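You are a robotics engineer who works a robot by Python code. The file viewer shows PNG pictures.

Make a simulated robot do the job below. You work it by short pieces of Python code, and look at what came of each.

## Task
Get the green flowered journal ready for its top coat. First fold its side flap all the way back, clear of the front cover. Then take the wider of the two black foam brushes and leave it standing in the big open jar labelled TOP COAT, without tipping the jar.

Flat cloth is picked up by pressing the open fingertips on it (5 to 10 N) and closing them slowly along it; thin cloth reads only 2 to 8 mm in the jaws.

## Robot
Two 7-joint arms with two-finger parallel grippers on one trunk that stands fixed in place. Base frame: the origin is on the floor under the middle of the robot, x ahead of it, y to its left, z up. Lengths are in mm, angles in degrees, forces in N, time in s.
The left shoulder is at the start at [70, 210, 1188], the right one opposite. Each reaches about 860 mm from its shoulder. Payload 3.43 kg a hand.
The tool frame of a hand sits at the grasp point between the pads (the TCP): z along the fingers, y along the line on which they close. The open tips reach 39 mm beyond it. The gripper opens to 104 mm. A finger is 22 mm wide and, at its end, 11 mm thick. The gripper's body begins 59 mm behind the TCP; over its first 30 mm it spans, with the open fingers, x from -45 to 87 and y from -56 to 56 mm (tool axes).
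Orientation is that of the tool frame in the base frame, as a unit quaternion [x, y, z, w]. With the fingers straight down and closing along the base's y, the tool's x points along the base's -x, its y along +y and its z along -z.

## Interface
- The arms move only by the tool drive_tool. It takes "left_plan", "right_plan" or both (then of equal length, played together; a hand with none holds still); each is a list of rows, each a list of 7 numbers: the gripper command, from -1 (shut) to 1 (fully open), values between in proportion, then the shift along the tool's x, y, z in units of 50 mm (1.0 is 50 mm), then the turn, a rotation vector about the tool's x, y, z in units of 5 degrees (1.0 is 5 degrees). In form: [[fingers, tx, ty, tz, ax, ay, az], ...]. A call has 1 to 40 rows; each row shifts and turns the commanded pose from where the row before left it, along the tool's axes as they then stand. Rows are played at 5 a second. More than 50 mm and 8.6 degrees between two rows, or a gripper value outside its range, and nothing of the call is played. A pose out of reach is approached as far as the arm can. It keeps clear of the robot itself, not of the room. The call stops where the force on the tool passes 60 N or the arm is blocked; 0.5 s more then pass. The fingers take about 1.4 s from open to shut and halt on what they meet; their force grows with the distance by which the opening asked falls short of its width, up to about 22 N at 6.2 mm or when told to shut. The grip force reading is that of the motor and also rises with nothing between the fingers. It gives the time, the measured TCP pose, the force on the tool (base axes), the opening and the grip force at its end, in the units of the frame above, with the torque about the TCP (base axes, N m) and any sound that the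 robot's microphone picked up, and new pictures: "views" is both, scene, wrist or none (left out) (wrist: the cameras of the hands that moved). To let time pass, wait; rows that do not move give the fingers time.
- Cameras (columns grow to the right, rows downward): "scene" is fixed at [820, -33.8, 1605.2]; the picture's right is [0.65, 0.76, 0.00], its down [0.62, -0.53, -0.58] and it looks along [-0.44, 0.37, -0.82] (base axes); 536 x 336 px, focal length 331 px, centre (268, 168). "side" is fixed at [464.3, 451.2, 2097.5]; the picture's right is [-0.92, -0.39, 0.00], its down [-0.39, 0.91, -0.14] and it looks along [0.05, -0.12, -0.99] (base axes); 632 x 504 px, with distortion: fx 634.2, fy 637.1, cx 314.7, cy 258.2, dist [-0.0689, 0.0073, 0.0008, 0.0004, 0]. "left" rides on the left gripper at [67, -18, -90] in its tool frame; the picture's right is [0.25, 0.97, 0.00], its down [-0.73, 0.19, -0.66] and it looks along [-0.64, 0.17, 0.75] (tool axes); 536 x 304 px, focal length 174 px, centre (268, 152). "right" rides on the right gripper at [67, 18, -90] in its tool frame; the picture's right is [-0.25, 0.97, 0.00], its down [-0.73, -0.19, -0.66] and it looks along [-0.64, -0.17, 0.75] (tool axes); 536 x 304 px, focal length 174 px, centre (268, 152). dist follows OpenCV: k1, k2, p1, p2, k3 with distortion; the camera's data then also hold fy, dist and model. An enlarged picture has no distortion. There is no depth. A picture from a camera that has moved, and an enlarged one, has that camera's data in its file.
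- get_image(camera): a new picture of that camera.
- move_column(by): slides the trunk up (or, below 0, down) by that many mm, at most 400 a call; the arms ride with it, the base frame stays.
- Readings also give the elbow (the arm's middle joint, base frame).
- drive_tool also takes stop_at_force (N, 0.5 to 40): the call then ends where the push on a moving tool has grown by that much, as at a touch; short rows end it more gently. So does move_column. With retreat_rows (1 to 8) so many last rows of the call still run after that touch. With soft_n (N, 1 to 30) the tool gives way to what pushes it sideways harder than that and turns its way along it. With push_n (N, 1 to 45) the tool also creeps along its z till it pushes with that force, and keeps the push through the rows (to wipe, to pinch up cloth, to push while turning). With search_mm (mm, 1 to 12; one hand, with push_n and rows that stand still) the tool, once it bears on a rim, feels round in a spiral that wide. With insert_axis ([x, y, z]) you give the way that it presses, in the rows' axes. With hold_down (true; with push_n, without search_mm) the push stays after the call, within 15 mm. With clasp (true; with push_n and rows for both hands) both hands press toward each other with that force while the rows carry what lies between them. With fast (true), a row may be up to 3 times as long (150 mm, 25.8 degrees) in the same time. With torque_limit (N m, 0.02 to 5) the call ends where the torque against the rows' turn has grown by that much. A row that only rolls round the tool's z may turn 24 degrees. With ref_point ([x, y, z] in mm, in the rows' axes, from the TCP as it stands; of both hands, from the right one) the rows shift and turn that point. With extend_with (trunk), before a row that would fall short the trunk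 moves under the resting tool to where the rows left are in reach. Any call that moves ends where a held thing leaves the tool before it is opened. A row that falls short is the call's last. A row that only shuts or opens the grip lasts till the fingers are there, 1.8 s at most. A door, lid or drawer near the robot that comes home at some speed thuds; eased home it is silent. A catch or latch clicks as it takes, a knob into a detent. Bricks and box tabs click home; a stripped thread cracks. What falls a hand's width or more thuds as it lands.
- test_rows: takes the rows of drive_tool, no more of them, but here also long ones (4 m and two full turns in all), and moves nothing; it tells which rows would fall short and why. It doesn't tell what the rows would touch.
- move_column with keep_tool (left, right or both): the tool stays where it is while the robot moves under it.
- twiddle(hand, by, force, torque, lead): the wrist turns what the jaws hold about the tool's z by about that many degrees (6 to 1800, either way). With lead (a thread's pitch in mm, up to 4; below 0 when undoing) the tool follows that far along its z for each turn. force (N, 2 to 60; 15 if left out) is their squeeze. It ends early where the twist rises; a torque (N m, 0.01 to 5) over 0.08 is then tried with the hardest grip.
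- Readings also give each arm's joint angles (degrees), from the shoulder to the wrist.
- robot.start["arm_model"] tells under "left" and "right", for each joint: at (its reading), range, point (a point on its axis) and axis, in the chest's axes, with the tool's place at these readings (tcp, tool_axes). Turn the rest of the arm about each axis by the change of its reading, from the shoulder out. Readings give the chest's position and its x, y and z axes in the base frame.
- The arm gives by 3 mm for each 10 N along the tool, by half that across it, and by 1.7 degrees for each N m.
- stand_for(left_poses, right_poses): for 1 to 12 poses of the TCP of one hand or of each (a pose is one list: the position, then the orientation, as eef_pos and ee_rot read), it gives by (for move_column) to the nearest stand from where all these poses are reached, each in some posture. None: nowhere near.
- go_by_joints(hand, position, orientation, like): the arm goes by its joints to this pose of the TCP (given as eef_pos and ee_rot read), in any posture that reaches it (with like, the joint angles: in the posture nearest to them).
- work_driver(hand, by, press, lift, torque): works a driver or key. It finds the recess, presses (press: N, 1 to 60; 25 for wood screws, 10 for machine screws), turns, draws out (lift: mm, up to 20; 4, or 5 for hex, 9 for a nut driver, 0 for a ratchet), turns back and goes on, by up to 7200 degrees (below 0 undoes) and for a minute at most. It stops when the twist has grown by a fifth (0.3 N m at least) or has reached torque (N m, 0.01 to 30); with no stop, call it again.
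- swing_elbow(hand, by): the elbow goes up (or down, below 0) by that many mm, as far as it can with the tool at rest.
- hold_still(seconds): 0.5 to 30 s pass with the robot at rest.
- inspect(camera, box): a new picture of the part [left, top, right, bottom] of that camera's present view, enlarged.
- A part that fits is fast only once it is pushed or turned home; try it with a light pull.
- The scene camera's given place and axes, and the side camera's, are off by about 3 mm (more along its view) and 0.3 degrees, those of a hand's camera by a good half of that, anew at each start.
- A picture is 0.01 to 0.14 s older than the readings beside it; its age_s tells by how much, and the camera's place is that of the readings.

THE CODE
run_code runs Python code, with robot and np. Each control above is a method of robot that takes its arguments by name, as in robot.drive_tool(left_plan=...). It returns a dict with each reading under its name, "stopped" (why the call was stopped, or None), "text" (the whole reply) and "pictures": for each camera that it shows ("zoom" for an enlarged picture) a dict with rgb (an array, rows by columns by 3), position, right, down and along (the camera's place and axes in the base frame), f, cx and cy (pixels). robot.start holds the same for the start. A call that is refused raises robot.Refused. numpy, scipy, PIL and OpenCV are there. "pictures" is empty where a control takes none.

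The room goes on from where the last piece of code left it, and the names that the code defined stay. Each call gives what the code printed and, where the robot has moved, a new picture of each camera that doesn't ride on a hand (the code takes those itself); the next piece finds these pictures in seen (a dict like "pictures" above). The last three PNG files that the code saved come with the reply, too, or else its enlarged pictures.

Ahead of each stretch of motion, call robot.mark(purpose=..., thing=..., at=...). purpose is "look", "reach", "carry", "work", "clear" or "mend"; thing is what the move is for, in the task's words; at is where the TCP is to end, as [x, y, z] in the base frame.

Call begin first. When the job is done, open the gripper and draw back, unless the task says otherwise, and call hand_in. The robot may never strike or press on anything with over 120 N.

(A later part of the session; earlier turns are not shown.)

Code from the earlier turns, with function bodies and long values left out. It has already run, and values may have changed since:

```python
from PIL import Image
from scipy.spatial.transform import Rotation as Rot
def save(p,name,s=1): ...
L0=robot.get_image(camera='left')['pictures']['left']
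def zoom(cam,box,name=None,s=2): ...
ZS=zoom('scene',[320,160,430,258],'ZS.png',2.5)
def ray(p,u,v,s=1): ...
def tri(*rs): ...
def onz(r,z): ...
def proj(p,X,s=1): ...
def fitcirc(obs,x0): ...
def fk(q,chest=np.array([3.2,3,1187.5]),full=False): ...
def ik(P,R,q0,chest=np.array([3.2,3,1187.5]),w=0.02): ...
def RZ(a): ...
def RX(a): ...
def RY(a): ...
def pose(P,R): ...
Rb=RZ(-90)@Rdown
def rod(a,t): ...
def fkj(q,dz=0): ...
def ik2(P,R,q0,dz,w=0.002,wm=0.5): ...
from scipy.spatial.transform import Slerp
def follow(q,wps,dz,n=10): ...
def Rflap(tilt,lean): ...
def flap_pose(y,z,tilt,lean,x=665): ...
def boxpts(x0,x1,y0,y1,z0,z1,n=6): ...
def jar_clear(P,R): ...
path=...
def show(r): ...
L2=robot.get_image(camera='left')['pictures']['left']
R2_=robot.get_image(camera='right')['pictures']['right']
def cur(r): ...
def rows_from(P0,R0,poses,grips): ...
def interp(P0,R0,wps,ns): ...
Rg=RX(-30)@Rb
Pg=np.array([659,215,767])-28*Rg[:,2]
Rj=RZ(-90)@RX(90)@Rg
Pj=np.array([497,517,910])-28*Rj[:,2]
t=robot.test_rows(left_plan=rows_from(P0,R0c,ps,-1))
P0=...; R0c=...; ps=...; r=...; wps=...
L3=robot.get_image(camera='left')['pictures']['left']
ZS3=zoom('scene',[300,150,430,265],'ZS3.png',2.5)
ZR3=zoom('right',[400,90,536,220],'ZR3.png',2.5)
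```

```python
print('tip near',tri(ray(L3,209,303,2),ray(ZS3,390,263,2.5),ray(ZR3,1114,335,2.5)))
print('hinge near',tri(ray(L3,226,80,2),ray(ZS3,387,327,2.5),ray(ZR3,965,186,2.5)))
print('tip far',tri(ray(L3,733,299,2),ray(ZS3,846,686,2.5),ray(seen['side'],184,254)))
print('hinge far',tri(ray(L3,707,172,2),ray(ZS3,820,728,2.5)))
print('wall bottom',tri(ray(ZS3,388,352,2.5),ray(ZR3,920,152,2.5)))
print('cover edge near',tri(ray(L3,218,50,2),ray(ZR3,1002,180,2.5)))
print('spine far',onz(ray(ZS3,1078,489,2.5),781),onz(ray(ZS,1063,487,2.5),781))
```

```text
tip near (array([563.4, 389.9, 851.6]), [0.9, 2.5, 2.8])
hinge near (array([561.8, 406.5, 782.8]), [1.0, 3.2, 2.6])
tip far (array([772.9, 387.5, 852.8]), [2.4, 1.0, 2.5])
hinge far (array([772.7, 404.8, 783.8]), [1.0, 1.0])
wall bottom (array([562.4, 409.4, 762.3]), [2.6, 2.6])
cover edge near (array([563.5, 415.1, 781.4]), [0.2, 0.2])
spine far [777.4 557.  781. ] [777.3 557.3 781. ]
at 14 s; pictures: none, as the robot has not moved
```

```python
from PIL import ImageDraw
def overlay(p,name,s,lines):
    im=Image.fromarray(p['rgb'].astype(np.uint8));im=im.resize((int(im.width*s),int(im.height*s)),Image.LANCZOS)
    d=ImageDraw.Draw(im)
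    for col,pts in lines:
        d.line([tuple(proj(p,X,s)) for X in pts],fill=col,width=1)
    im.save(name)
P,R=cur(r)
def fing(P,R,g=0):
    Ls=[]
    for z in [39,0]:
        Ls.append(('red' if z else 'yellow',[P+R@np.array([x,y,z]) for x,y in [(-11,-11-g/2),(11,-11-g/2),(11,11+g/2),(-11,11+g/2),(-11,-11-g/2)]]))
    for x in [-11,11]:
      for sg in [-1,1]:
        Ls.append(('cyan',[P+R@np.array([x,sg*g/2,z]) for z in [-50,39]]))
    return Ls
a=zoom('scene',[335,185,385,225]);overlay(a,'o1.png',2,fing(P,R))
b=zoom('left',[200,80,340,180]);overlay(b,'o2.png',2,fing(P,R))
overlay(ZR3,'o3.png',2,fing(P,R))
```

```text
at 14 s; pictures: o1.png, o2.png, o3.png
```

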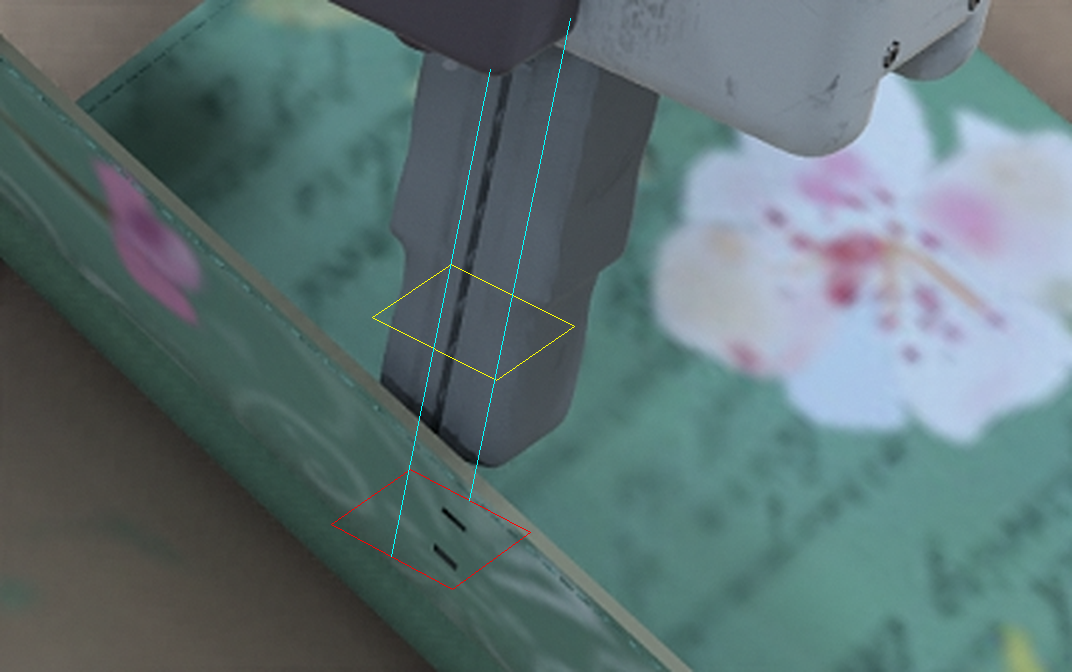

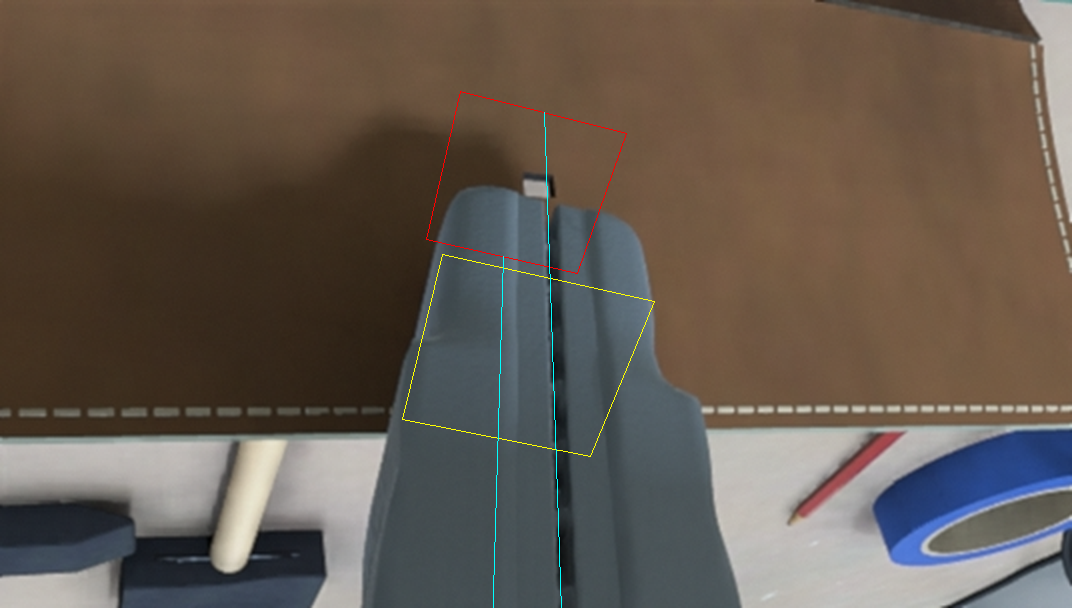

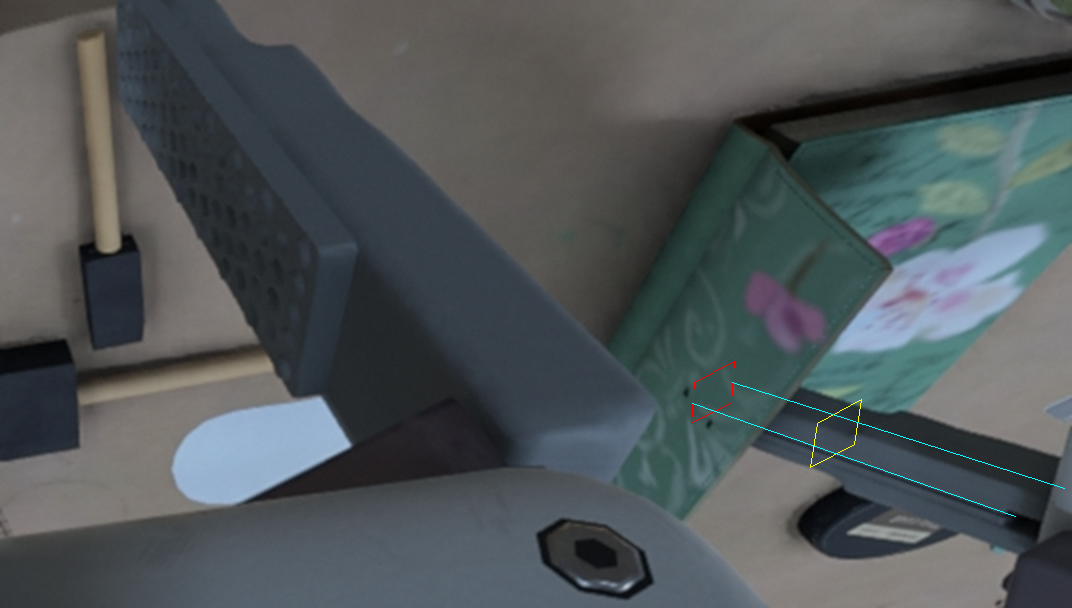

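```python
def to_tool(rr,P,R): o,d=rr;return R.T@(o-P),R.T@d
def onplane(rr,i,v): o,d=rr;return (o+d*(v-o[i])/d[i]).round(1)
print('closed, x=11:',onplane(to_tool(ray(b,530,196,2),P,R),0,11),onplane(to_tool(ray(b,575,207,2),P,R),0,11),onplane(to_tool(ray(b,470,187,2),P,R),0,11))
print('scene: leading corner y=0',onplane(to_tool(ray(a,440,425,2),P,R),0,-11))
Ps,Rs=cur(robot.start)
print('open L0',onplane(to_tool(ray(L0,403,169,2),Ps,Rs),1,-52),onplane(to_tool(ray(L0,665,236,2),Ps,Rs),1,52),onplane(to_tool(ray(L0,403,218,2),Ps,Rs),1,-52),onplane(to_tool(ray(L0,645,273,2),Ps,Rs),1,52))
overlay(L0,'o1.png',2.5,fing(Ps,Rs,104))
Pr=np.array(r['right_eef_pos']);Rr=Rot.from_quat(r['right_ee_rot']).as_matrix()
c=zoom('scene',[130,140,220,215]);overlay(c,'o2.png',2,fing(Pr,Rr,104))
```

```text
closed, x=11: [11. -2. 16.] [11.   3.2 16. ] [11.  -8.8 14.9]
scene: leading corner y=0 [-11.    3.5  12.3]
open L0 [ 15.7 -52.   28.4] [ 9.1 52.  40.9] [ -3.  -52.   28.9] [-10.2  52.   40. ]
at 14 s; pictures: o1.png, o2.png
```

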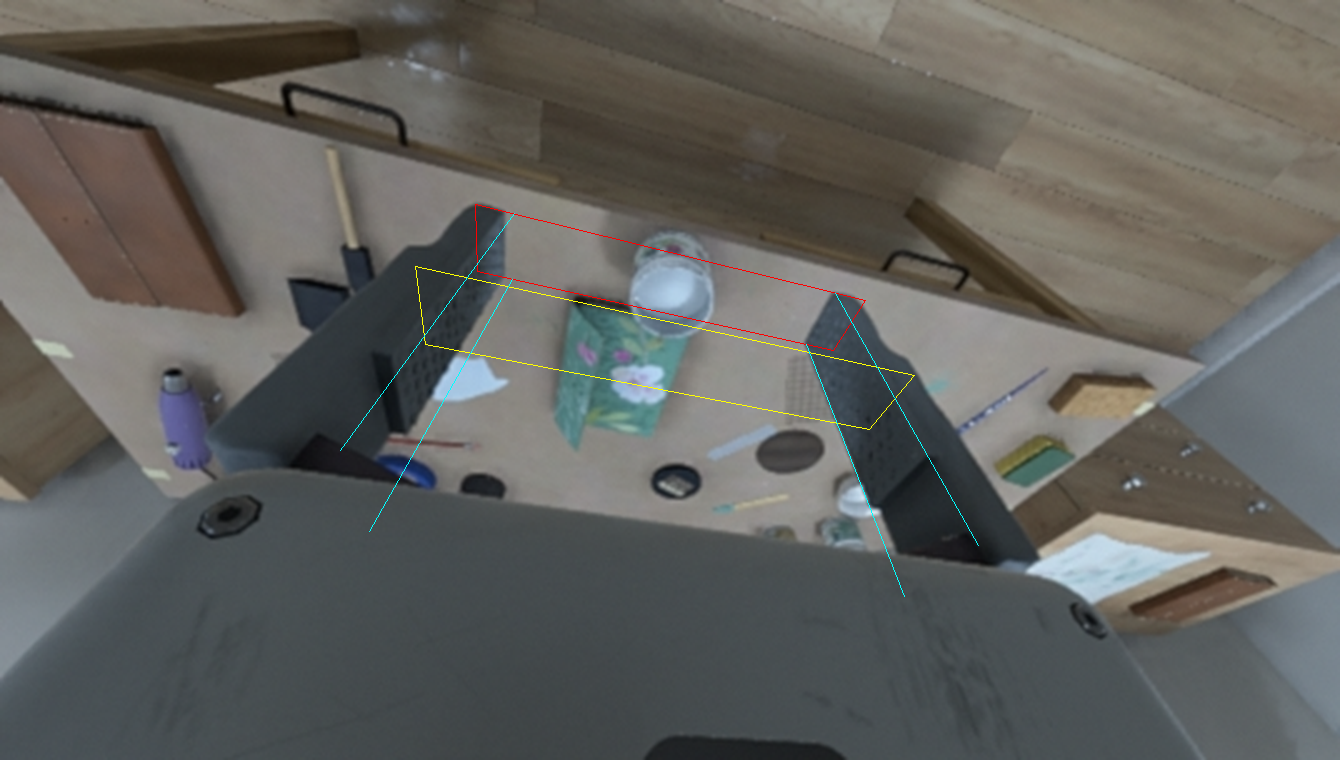

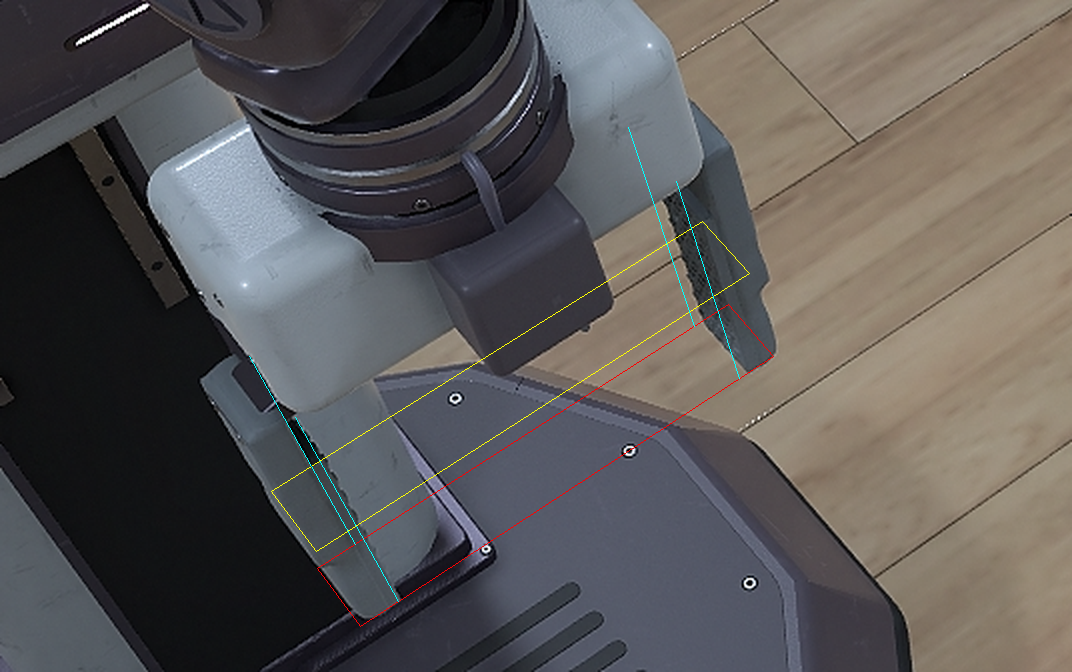

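```python
def flap_pose(y,z,tilt,lean,x=662):
    R=Rflap(tilt,lean);return np.array([x,y,z])-R@np.array([-11,0,16]),R
robot.mark(purpose='work',thing='side flap of the green flowered journal',at=[float(v) for v in flap_pose(342,777,20,10)[0].round()])
P0,R0c=cur(r)
wps=[flap_pose(380,832,20,16,660),flap_pose(366,817,20,14,661),flap_pose(352,801,20,12)]
ps=interp(P0,R0c,wps,[2,2,2])
print(robot.test_rows(left_plan=rows_from(P0,R0c,ps+[flap_pose(342,772,20,10)],-1))['text'])
r=robot.drive_tool(left_plan=rows_from(P0,R0c,ps,-1),stop_at_force=3);show(r)
L4=robot.get_image(camera='left')['pictures']['left'];save(L4,'L4.png',2)
ZS4=zoom('scene',[300,150,430,265],'ZS4.png',2.5)
ZR4=zoom('right',[400,90,536,220],'ZR4.png',2.5)
```

```text
every row is in reach
stopped: None | t 17.2
  left_eef_pos [659.8, 370.2, 813.2]
  left_ee_rot [0.678, 0.707, -0.049, 0.193]
  left_force [-0.4, 0.5, 0.8]
  left_torque [-0.02, -0.03, 0.04]
  left_finger_gap 0.2
  left_grasp_force 21.2
  left_joint angles [104.8, 37.5, -119.0, 47.3, -64.3, 38.3, 20.1]
  left_elbow [362.2, 404.6, 1081.8]
  chest position [3.5, 1.6, 1017.4]
at 17 s; pictures: scene, side, L4.png, ZS4.png, ZR4.png
```

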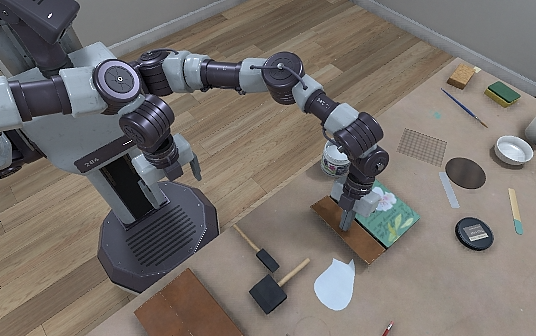

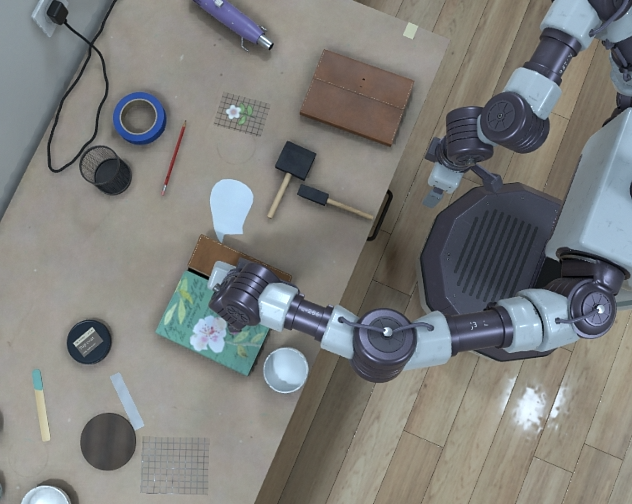

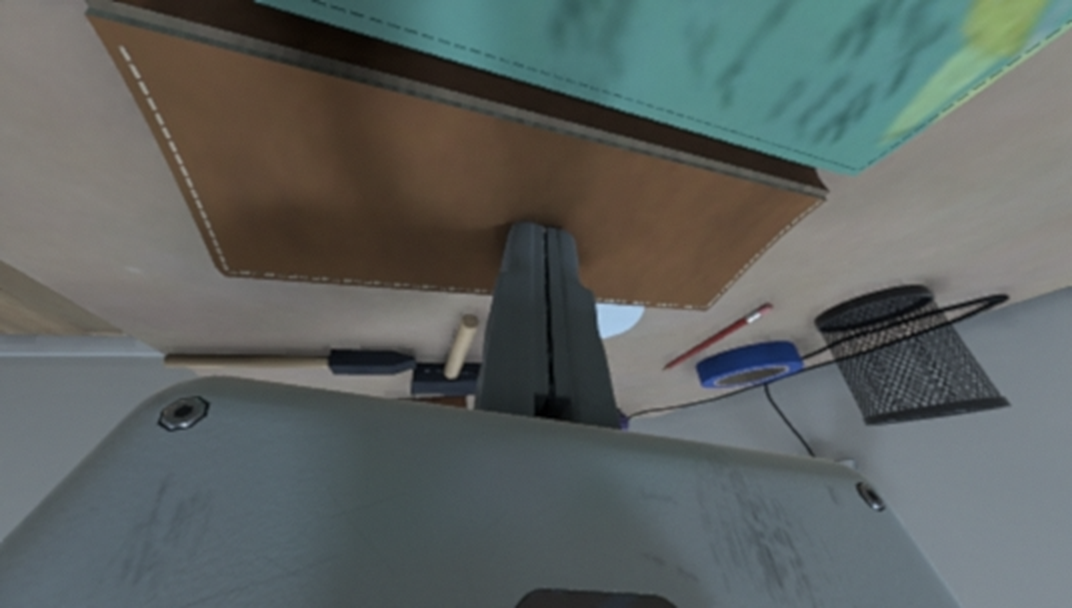

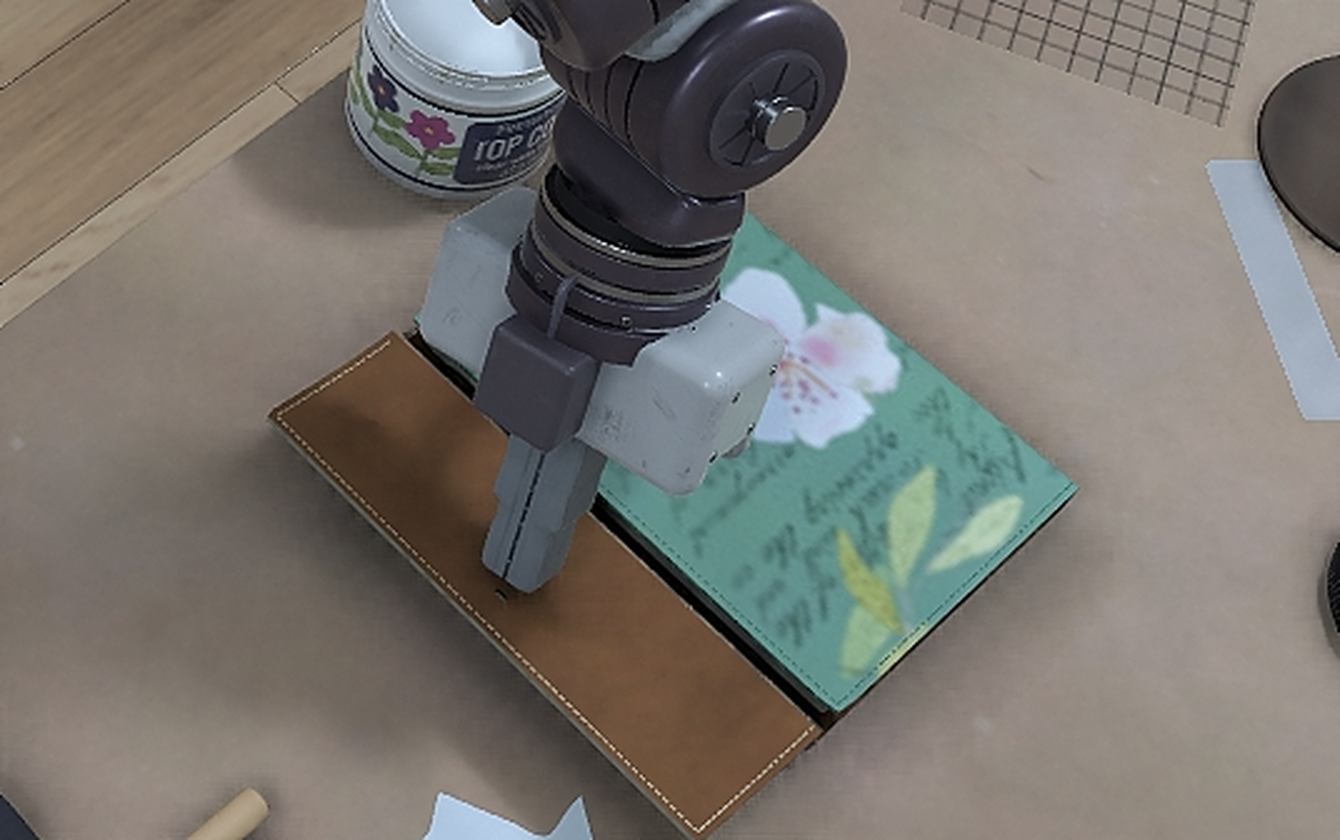

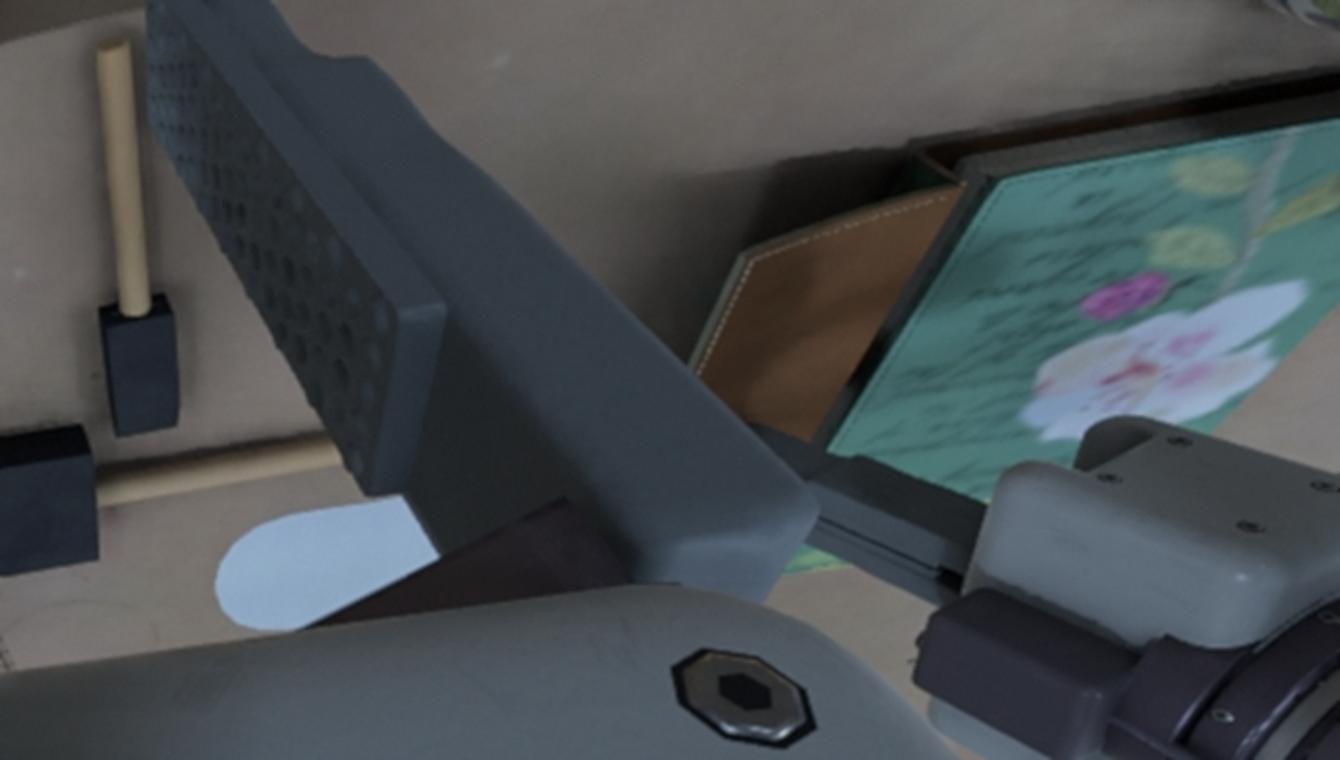

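```python
print('tip near',tri(ray(L4,219,275,2),ray(ZS4,269,414,2.5),ray(ZR4,747,256,2.5)))
print('hinge near',tri(ray(L4,87,14,2),ray(ZS4,394,331,2.5),ray(ZR4,966,185,2.5)))
P0,R0c=cur(r)
wps=[flap_pose(349,790,20,11),flap_pose(348,779,20,10)]
ps=interp(P0,R0c,wps,[4,5])
r=robot.drive_tool(left_plan=rows_from(P0,R0c,ps,-1),stop_at_force=2.5);show(r);print(r['text'][:300])
P,R=cur(r);print('C',P+R@[-11,0,16])
L5=robot.get_image(camera='left')['pictures']['left'];save(L5,'L5.png',2)
ZS5=zoom('scene',[300,160,430,275],'ZS5.png',2.5)
ZR5=zoom('right',[400,90,536,220],'ZR5.png',2.5)
```

```text
tip near (array([561.7, 336.8, 797.4]), [0.9, 2.7, 3.1])
hinge near (array([562.9, 406.7, 783.2]), [0.9, 2.7, 2.4])
stopped: stopped in row 3 (left hand): the force on the tool changed by as much as was asked; the commanded pose now lies on the row's line, as far along as the tool got | t 18.3
  left_eef_pos [660.2, 367.5, 810.0]
  left_ee_rot [0.681, 0.704, -0.054, 0.193]
  left_force [-0.6, 0.8, 0.8]
  left_torque [-0.03, 0.06, 0.0]
  left_finger_gap 0.2
  left_grasp_force 21.8
  left_joint angles [104.3, 37.1, -119.3, 46.7, -64.2, 39.1, 19.6]
  left_elbow [364.0, 403.0, 1077.9]
  chest position [3.2, 1.6, 1017.4]
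time_s: 18.3
left_eef_pos: [660.2, 367.5, 810.0]
left_ee_rot: [0.681, 0.704, -0.054, 0.193]
left_force: [-0.6, 0.8, 0.8]
left_torque: [-0.03, 0.06, 0.0]
left_finger_gap: 0.2
left_grasp_force: 21.8
left_joint angles: [104.3, 37.1, -119.3, 46.7, -64.2, 39.1, 19.6]
left_elbow: [364.0, 403.0, 1077.9]
ri
C [663.34531856 351.75237559 799.08582131]
at 18 s; pictures: scene, side, L5.png, ZS5.png, ZR5.png
```

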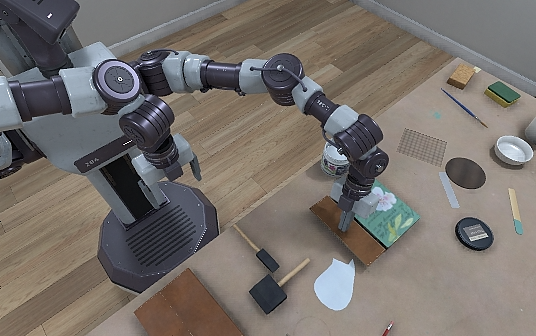

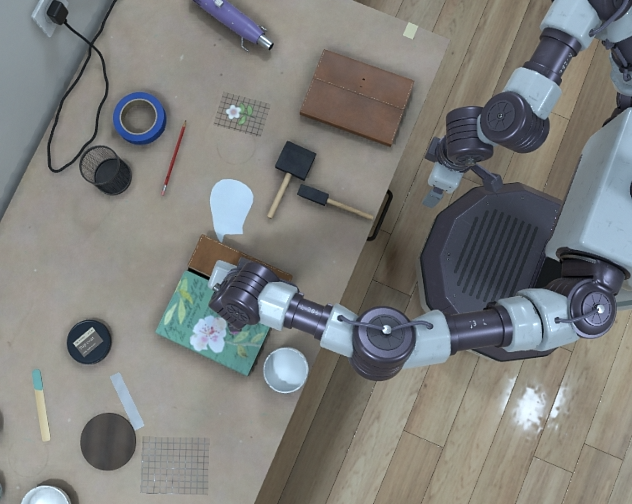

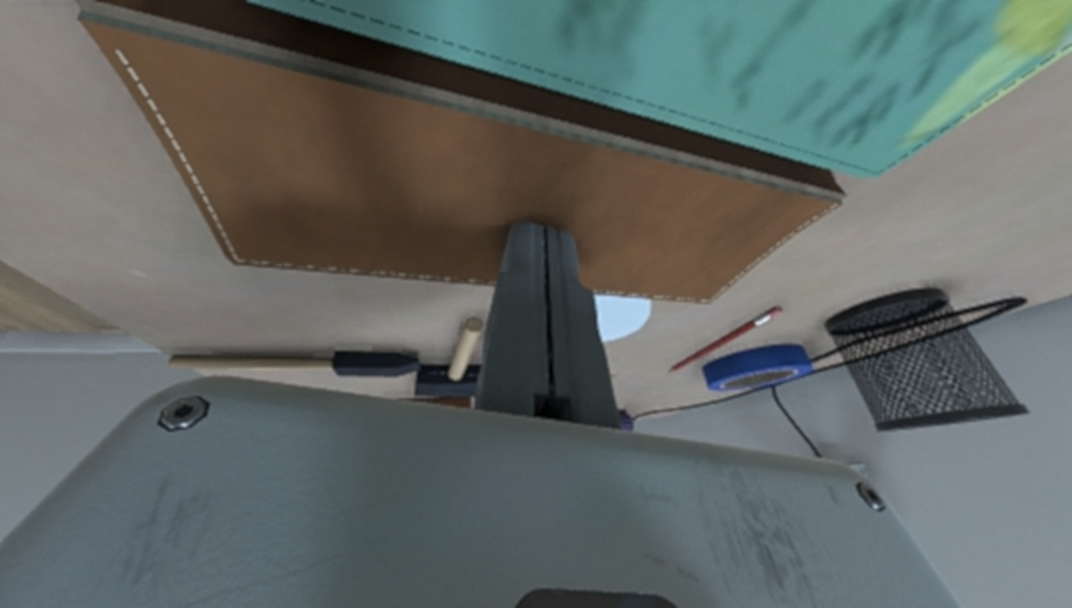

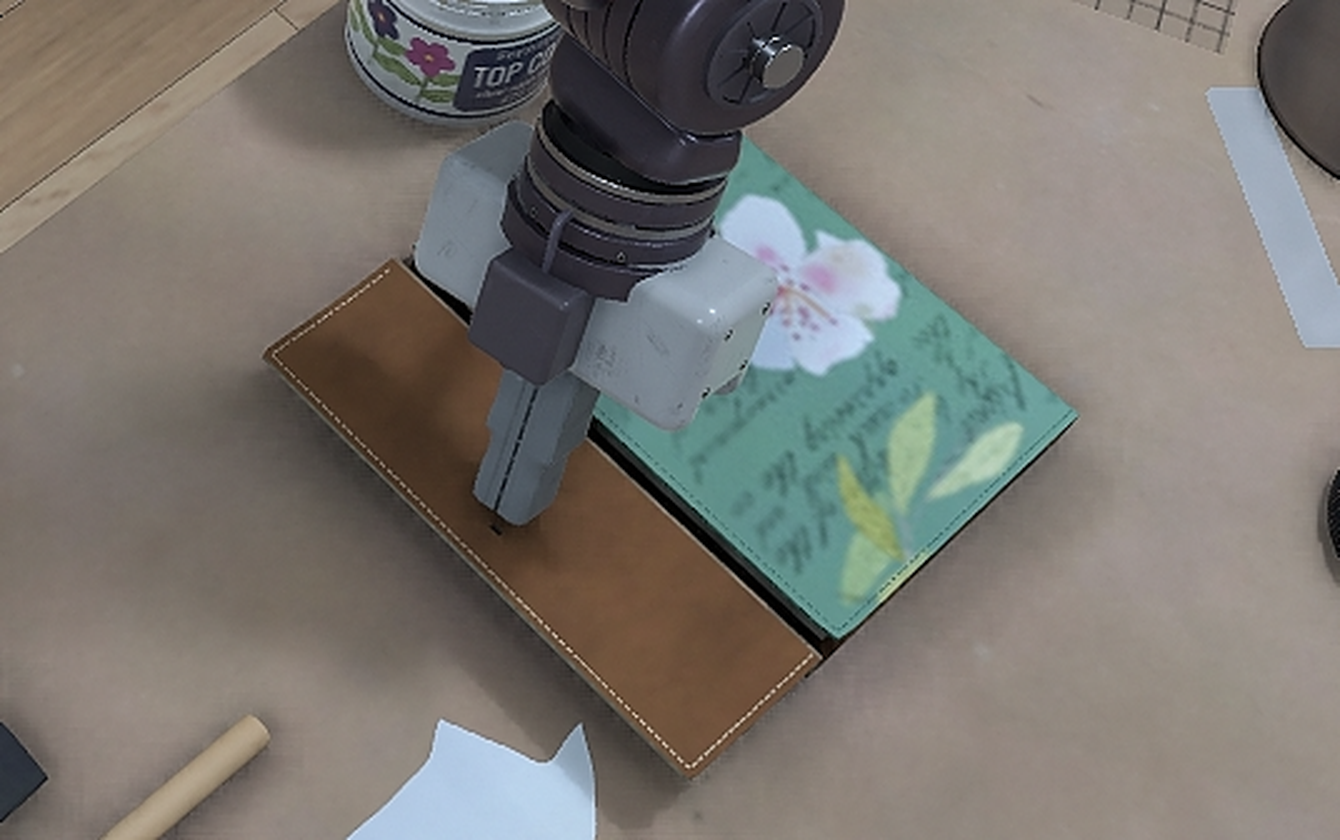

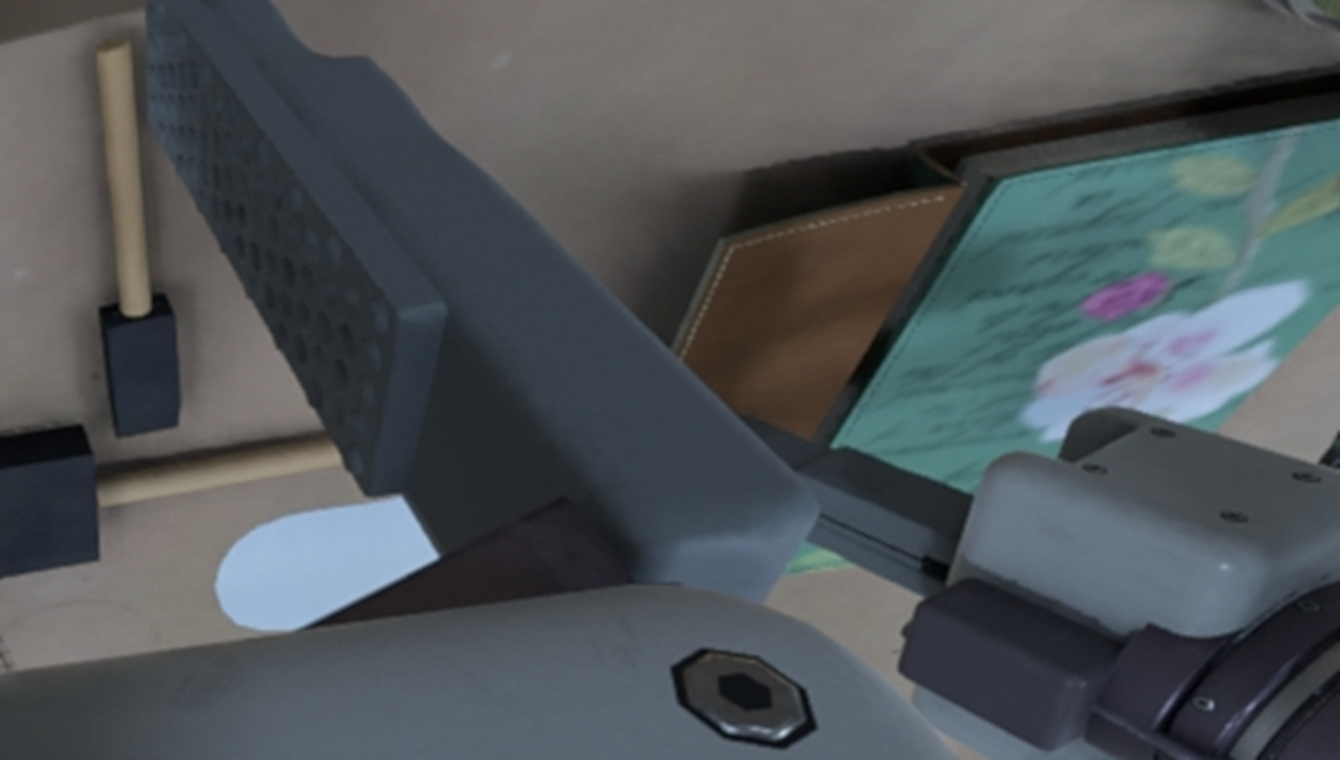

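```python
A,_=tri(ray(L5,233,265,2),ray(ZS5,263,352,2.5),ray(ZR5,723,241,2.5));B,_=tri(ray(L5,80,19,2),ray(ZS5,394,259,2.5),ray(ZR5,966,185,2.5))
print(A,B,np.degrees(np.arctan2(A[2]-B[2],A[1]-B[1])))
print('spine far',onz(ray(ZS5,1078,415,2.5),781),onz(ray(ZS4,1078,489,2.5),781))
print('trailing corner',P+R@[11,-8,16],P+R@[11,0,16],P+R@[11,8,16])
print(r['text'])
a=zoom('right',[455,100,525,150],'a.png',2.5)
a2=zoom('side',[150,215,260,345],'a2.png',2)
```

```text
[561.8 334.4 789.8] [563.1 406.2 783.3] 174.82715684266165
spine far [777.2 557.4 781. ] [777.4 557.  781. ]
trailing corner [655.5587323  371.86817262 789.99055968] [663.39985954 372.39791925 791.48591655] [671.24098677 372.92766587 792.98127342]
time_s: 18.3
left_eef_pos: [660.2, 367.5, 810.0]
left_ee_rot: [0.681, 0.704, -0.054, 0.193]
left_force: [-0.6, 0.8, 0.8]
left_torque: [-0.03, 0.06, 0.0]
left_finger_gap: 0.2
left_grasp_force: 21.8
left_joint angles: [104.3, 37.1, -119.3, 46.7, -64.2, 39.1, 19.6]
left_elbow: [364.0, 403.0, 1077.9]
right_eef_pos: [370.9, 66.0, 973.0]
right_ee_rot: [0.0, 1.0, 0.0, -0.001]
right_force: [-1.0, 0.0, -0.3]
right_torque: [-0.01, 0.01, 0.02]
right_finger_gap: 104.0
right_grasp_force: 0.1
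right_joint angles: [141.8, -1.3, -104.9, 105.6, -57.4, 45.1, -156.6]
right_elbow: [292.9, -173.2, 1292.6]
left joints allow a turn about the tool's z of: [210.0, -170.0]
trunk travel left (down, up): [-512.0, 428.0]
chest position: [3.2, 1.6, 1017.4]
chest axes: [[1.0, 0.0, -0.0039], [0.0, 1.0, -0.0018], [0.0039, 0.0018, 1.0]]
stopped in row 3 (left hand): the force on the tool changed by as much as was asked; the commanded pose now lies on the row's line, as far along as the tool got
at 18 s; pictures: a.png, a2.png
```

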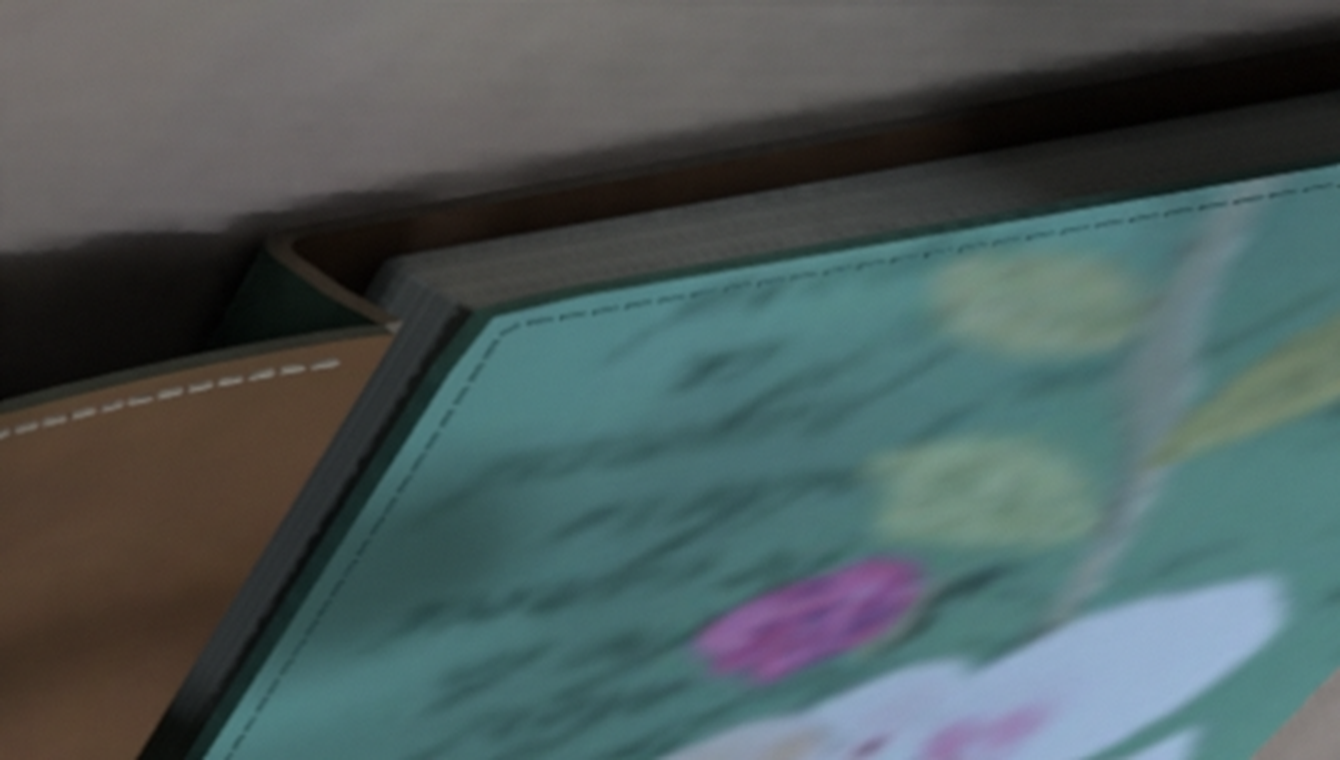

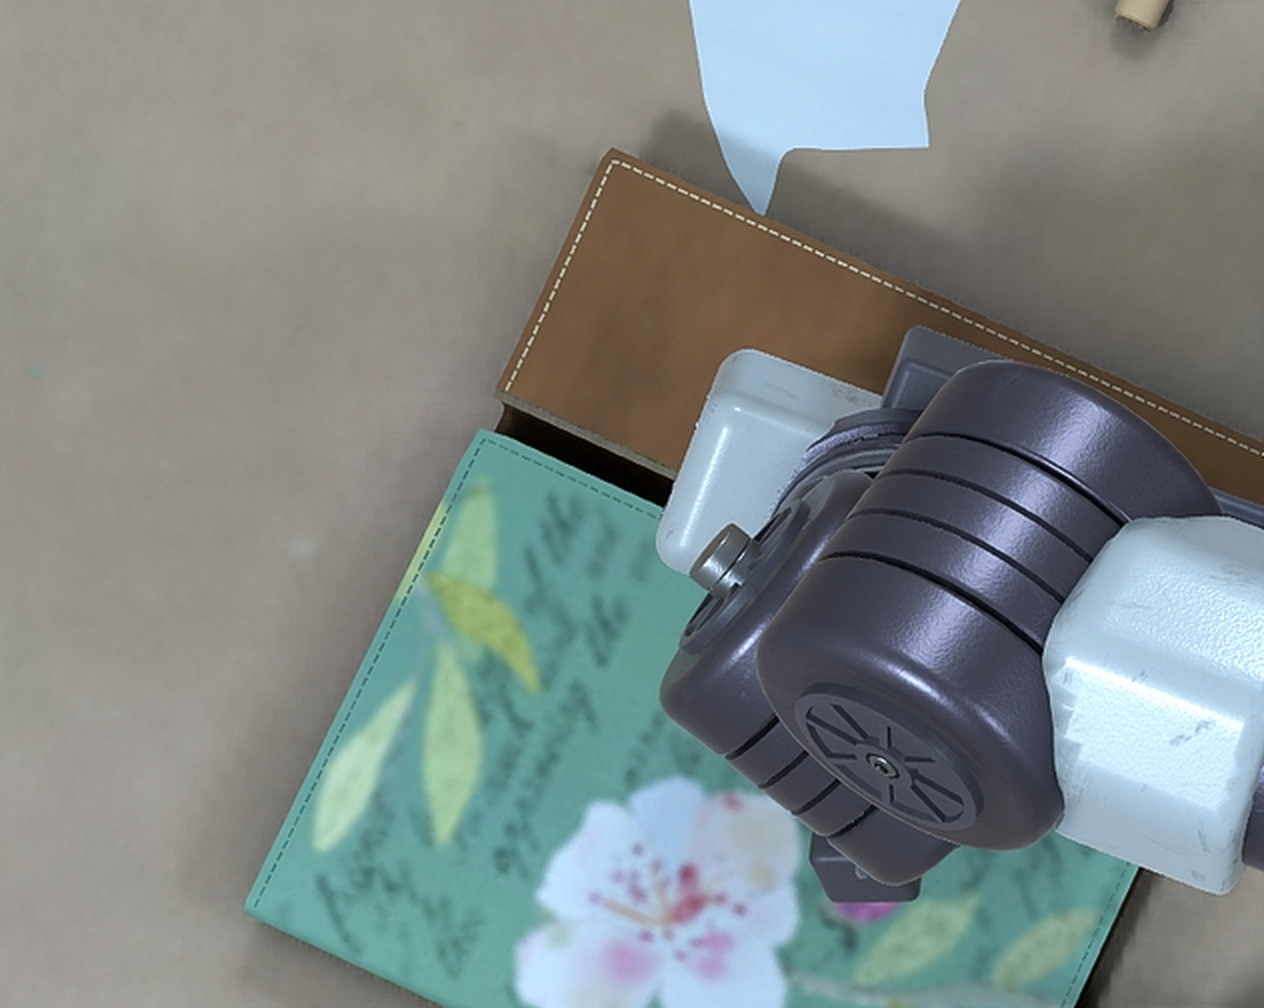

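```python
P0,R0c=cur(r)
ps=interp(P0,R0c,[(P0+[0,0,-8],R0c),(P0+[0,1,-15],R0c)],[5,5])
r=robot.drive_tool(left_plan=rows_from(P0,R0c,ps,-1),stop_at_force=4);show(r)
P,R=cur(r);print('C',P+R@[-11,0,16])
L6=robot.get_image(camera='left')['pictures']['left'];save(L6,'L6.png',2)
ZS6=zoom('scene',[300,160,430,275],'ZS6.png',2.5)
ZR6=zoom('right',[400,90,536,220],'ZR6.png',2.5)
```

```text
stopped: stopped in row 4 (left hand): the force on the tool changed by as much as was asked; the commanded pose now lies on the row's line, as far along as the tool got | t 19.6
  left_eef_pos [660.4, 367.3, 809.8]
  left_ee_rot [0.68, 0.705, -0.053, 0.193]
  left_force [0.4, 0.4, 2.1]
  left_torque [0.05, 0.01, 0.0]
  left_finger_gap 0.2
  left_grasp_force 21.1
  left_joint angles [104.2, 37.1, -119.2, 46.6, -64.3, 39.0, 19.6]
  left_elbow [364.0, 403.0, 1077.9]
  chest position [3.2, 1.6, 1017.3]
C [663.60449172 351.57474804 798.8707876 ]
at 20 s; pictures: scene, side, L6.png, ZS6.png, ZR6.png
```

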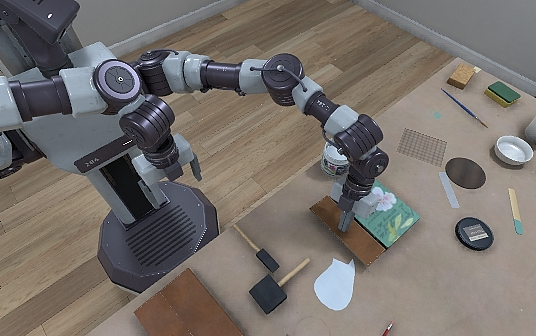

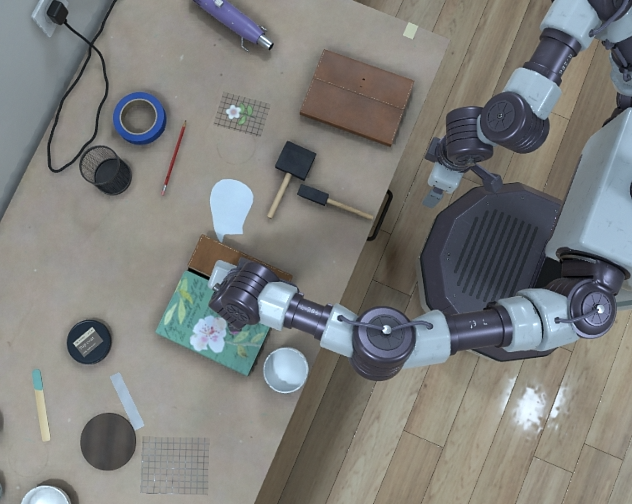

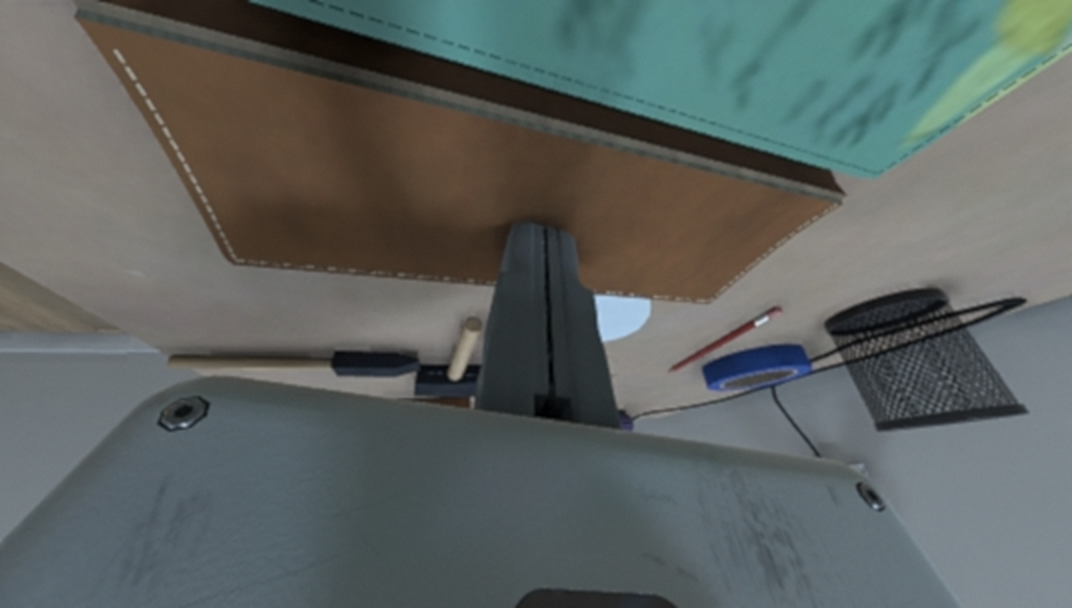

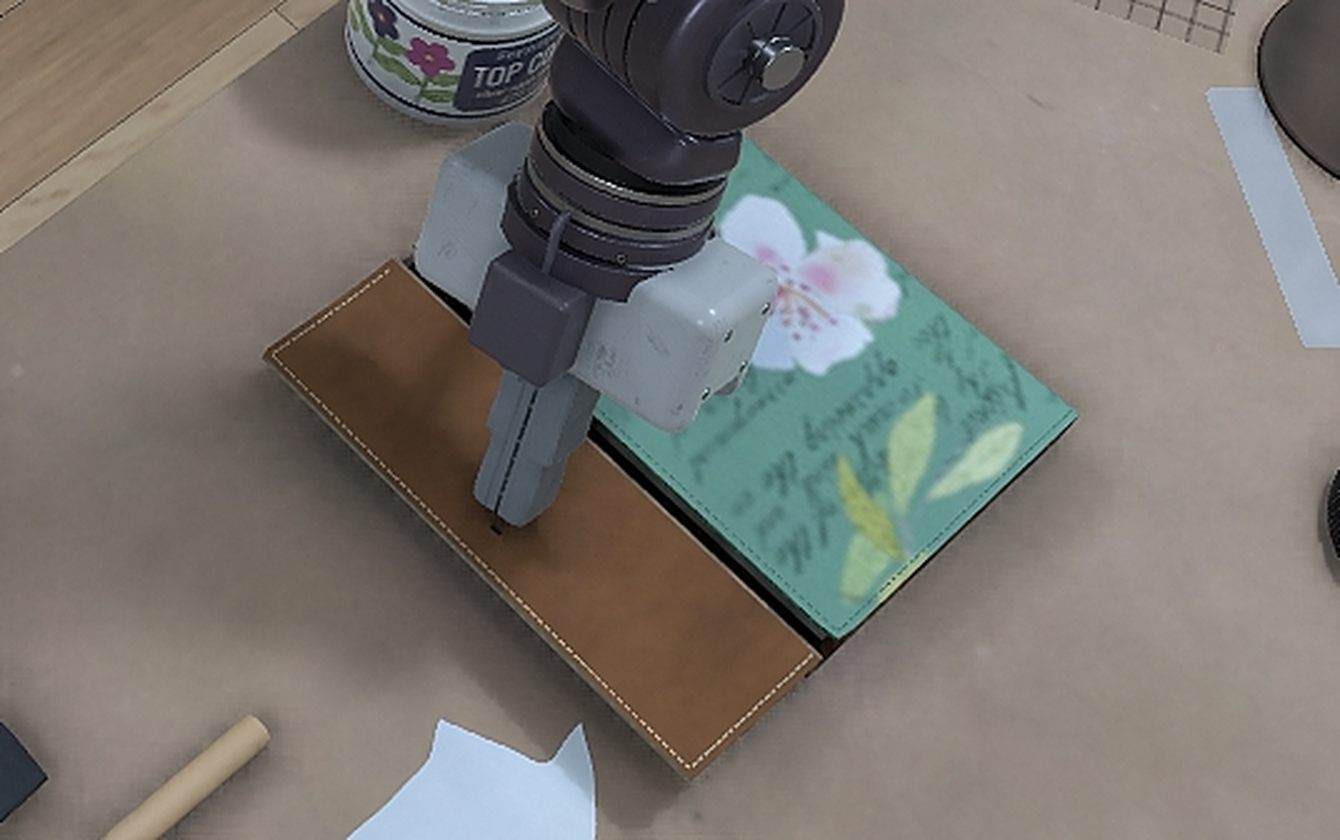

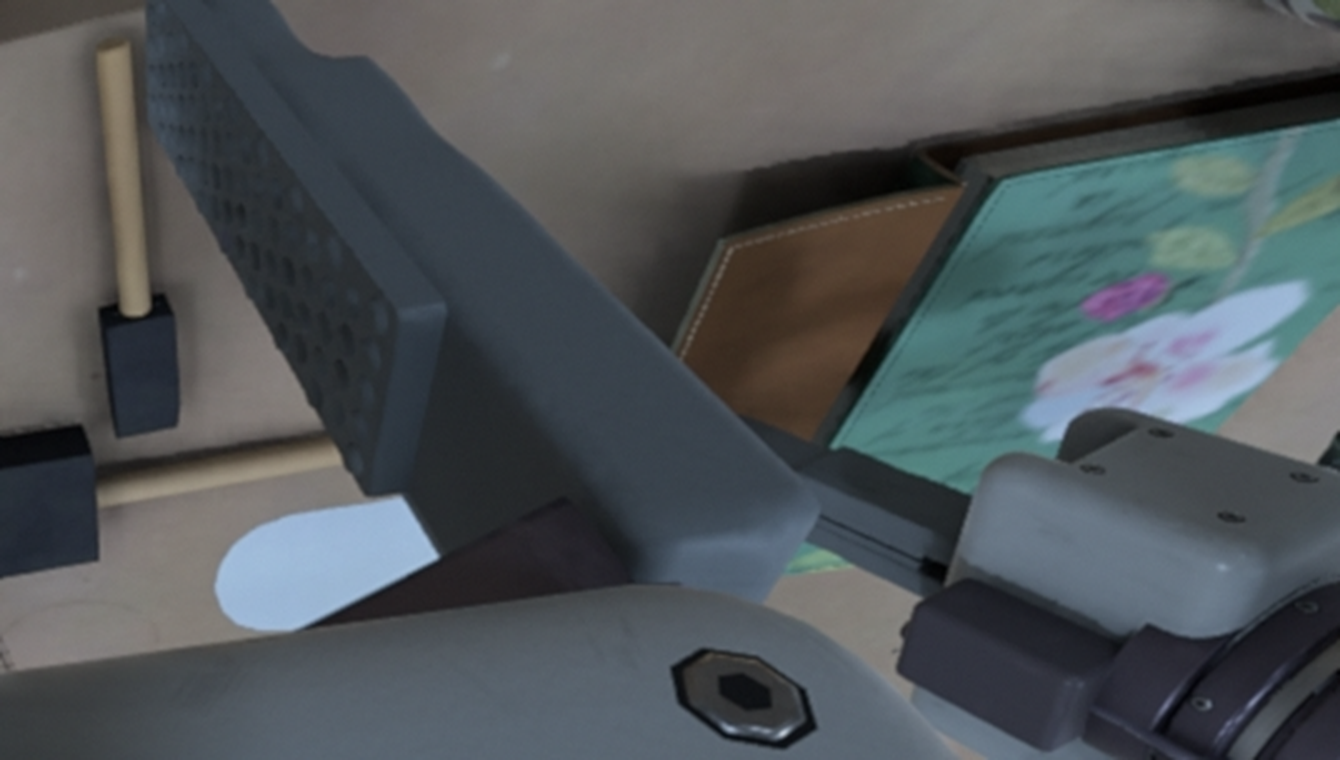

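```python
Rg=RX(-25)@Rb
HP=np.array([659.3,208,768.])
Pg=HP-Rg@np.array([0,0,18]);print(Pg)
Ppg=Pg+np.array([0,12,38])
robot.mark(purpose='reach',thing='wider black foam brush',at=[float(v) for v in Pg.round()])
P0,R0c=cur(r)
def bez(ctrl,n):
    from math import comb
    c=np.array(ctrl,float);m=len(c)-1
    return [sum(comb(m,i)*(1-t)**(m-i)*t**i*c[i] for i in range(m+1)) for t in np.linspace(0,1,n+1)[1:]]
n=9
pts=bez([P0,P0+[0,0,55],Ppg+[0,35,35],Ppg],n)
sl=Slerp([0,1],Rot.from_matrix([R0c,Rg]))
ps=[(p,sl(max(0,(i)/(n-1))).as_matrix()) for i,p in enumerate(pts)]
rows=rows_from(P0,R0c,ps,[-1,-1]+[-0.5]*(n-2))
print(np.round(pts));print(robot.test_rows(left_plan=rows+rows_from(*ps[-1],[(Pg-[0,0,3],Rg)],-0.5))['text'])
r=robot.drive_tool(left_plan=rows);show(r)
P,R=cur(r)
L7=zoom('left',[180,60,360,210],'L7.png',2.5)
ZS7=zoom('scene',[230,170,430,320],'ZS7.png',2.5)
ZR7=zoom('right',[280,130,400,200],'ZR7.png',2.5)
```

```text
[659.3        215.60712871 784.31354017]
[[660. 364. 826.]
 [660. 354. 838.]
 [660. 339. 845.]
 [660. 321. 849.]
 [660. 300. 850.]
 [660. 279. 847.]
 [659. 259. 841.]
 [659. 242. 833.]
 [659. 228. 822.]]
every row is in reach
stopped: None | t 22.6
  left_eef_pos [656.8, 228.5, 820.1]
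  left_ee_rot [0.691, 0.69, -0.152, 0.152]
  left_force [0.0, -0.2, 0.0]
  left_torque [-0.01, -0.04, -0.02]
  left_finger_gap 26.1
  left_grasp_force 0.1
  left_joint angles [103.3, 21.0, -120.5, 40.2, -71.2, 50.5, 25.0]
  left_elbow [406.1, 312.4, 1081.6]
  chest position [4.8, 1.9, 1018.2]
at 23 s; pictures: scene, side, L7.png, ZS7.png, ZR7.png
```

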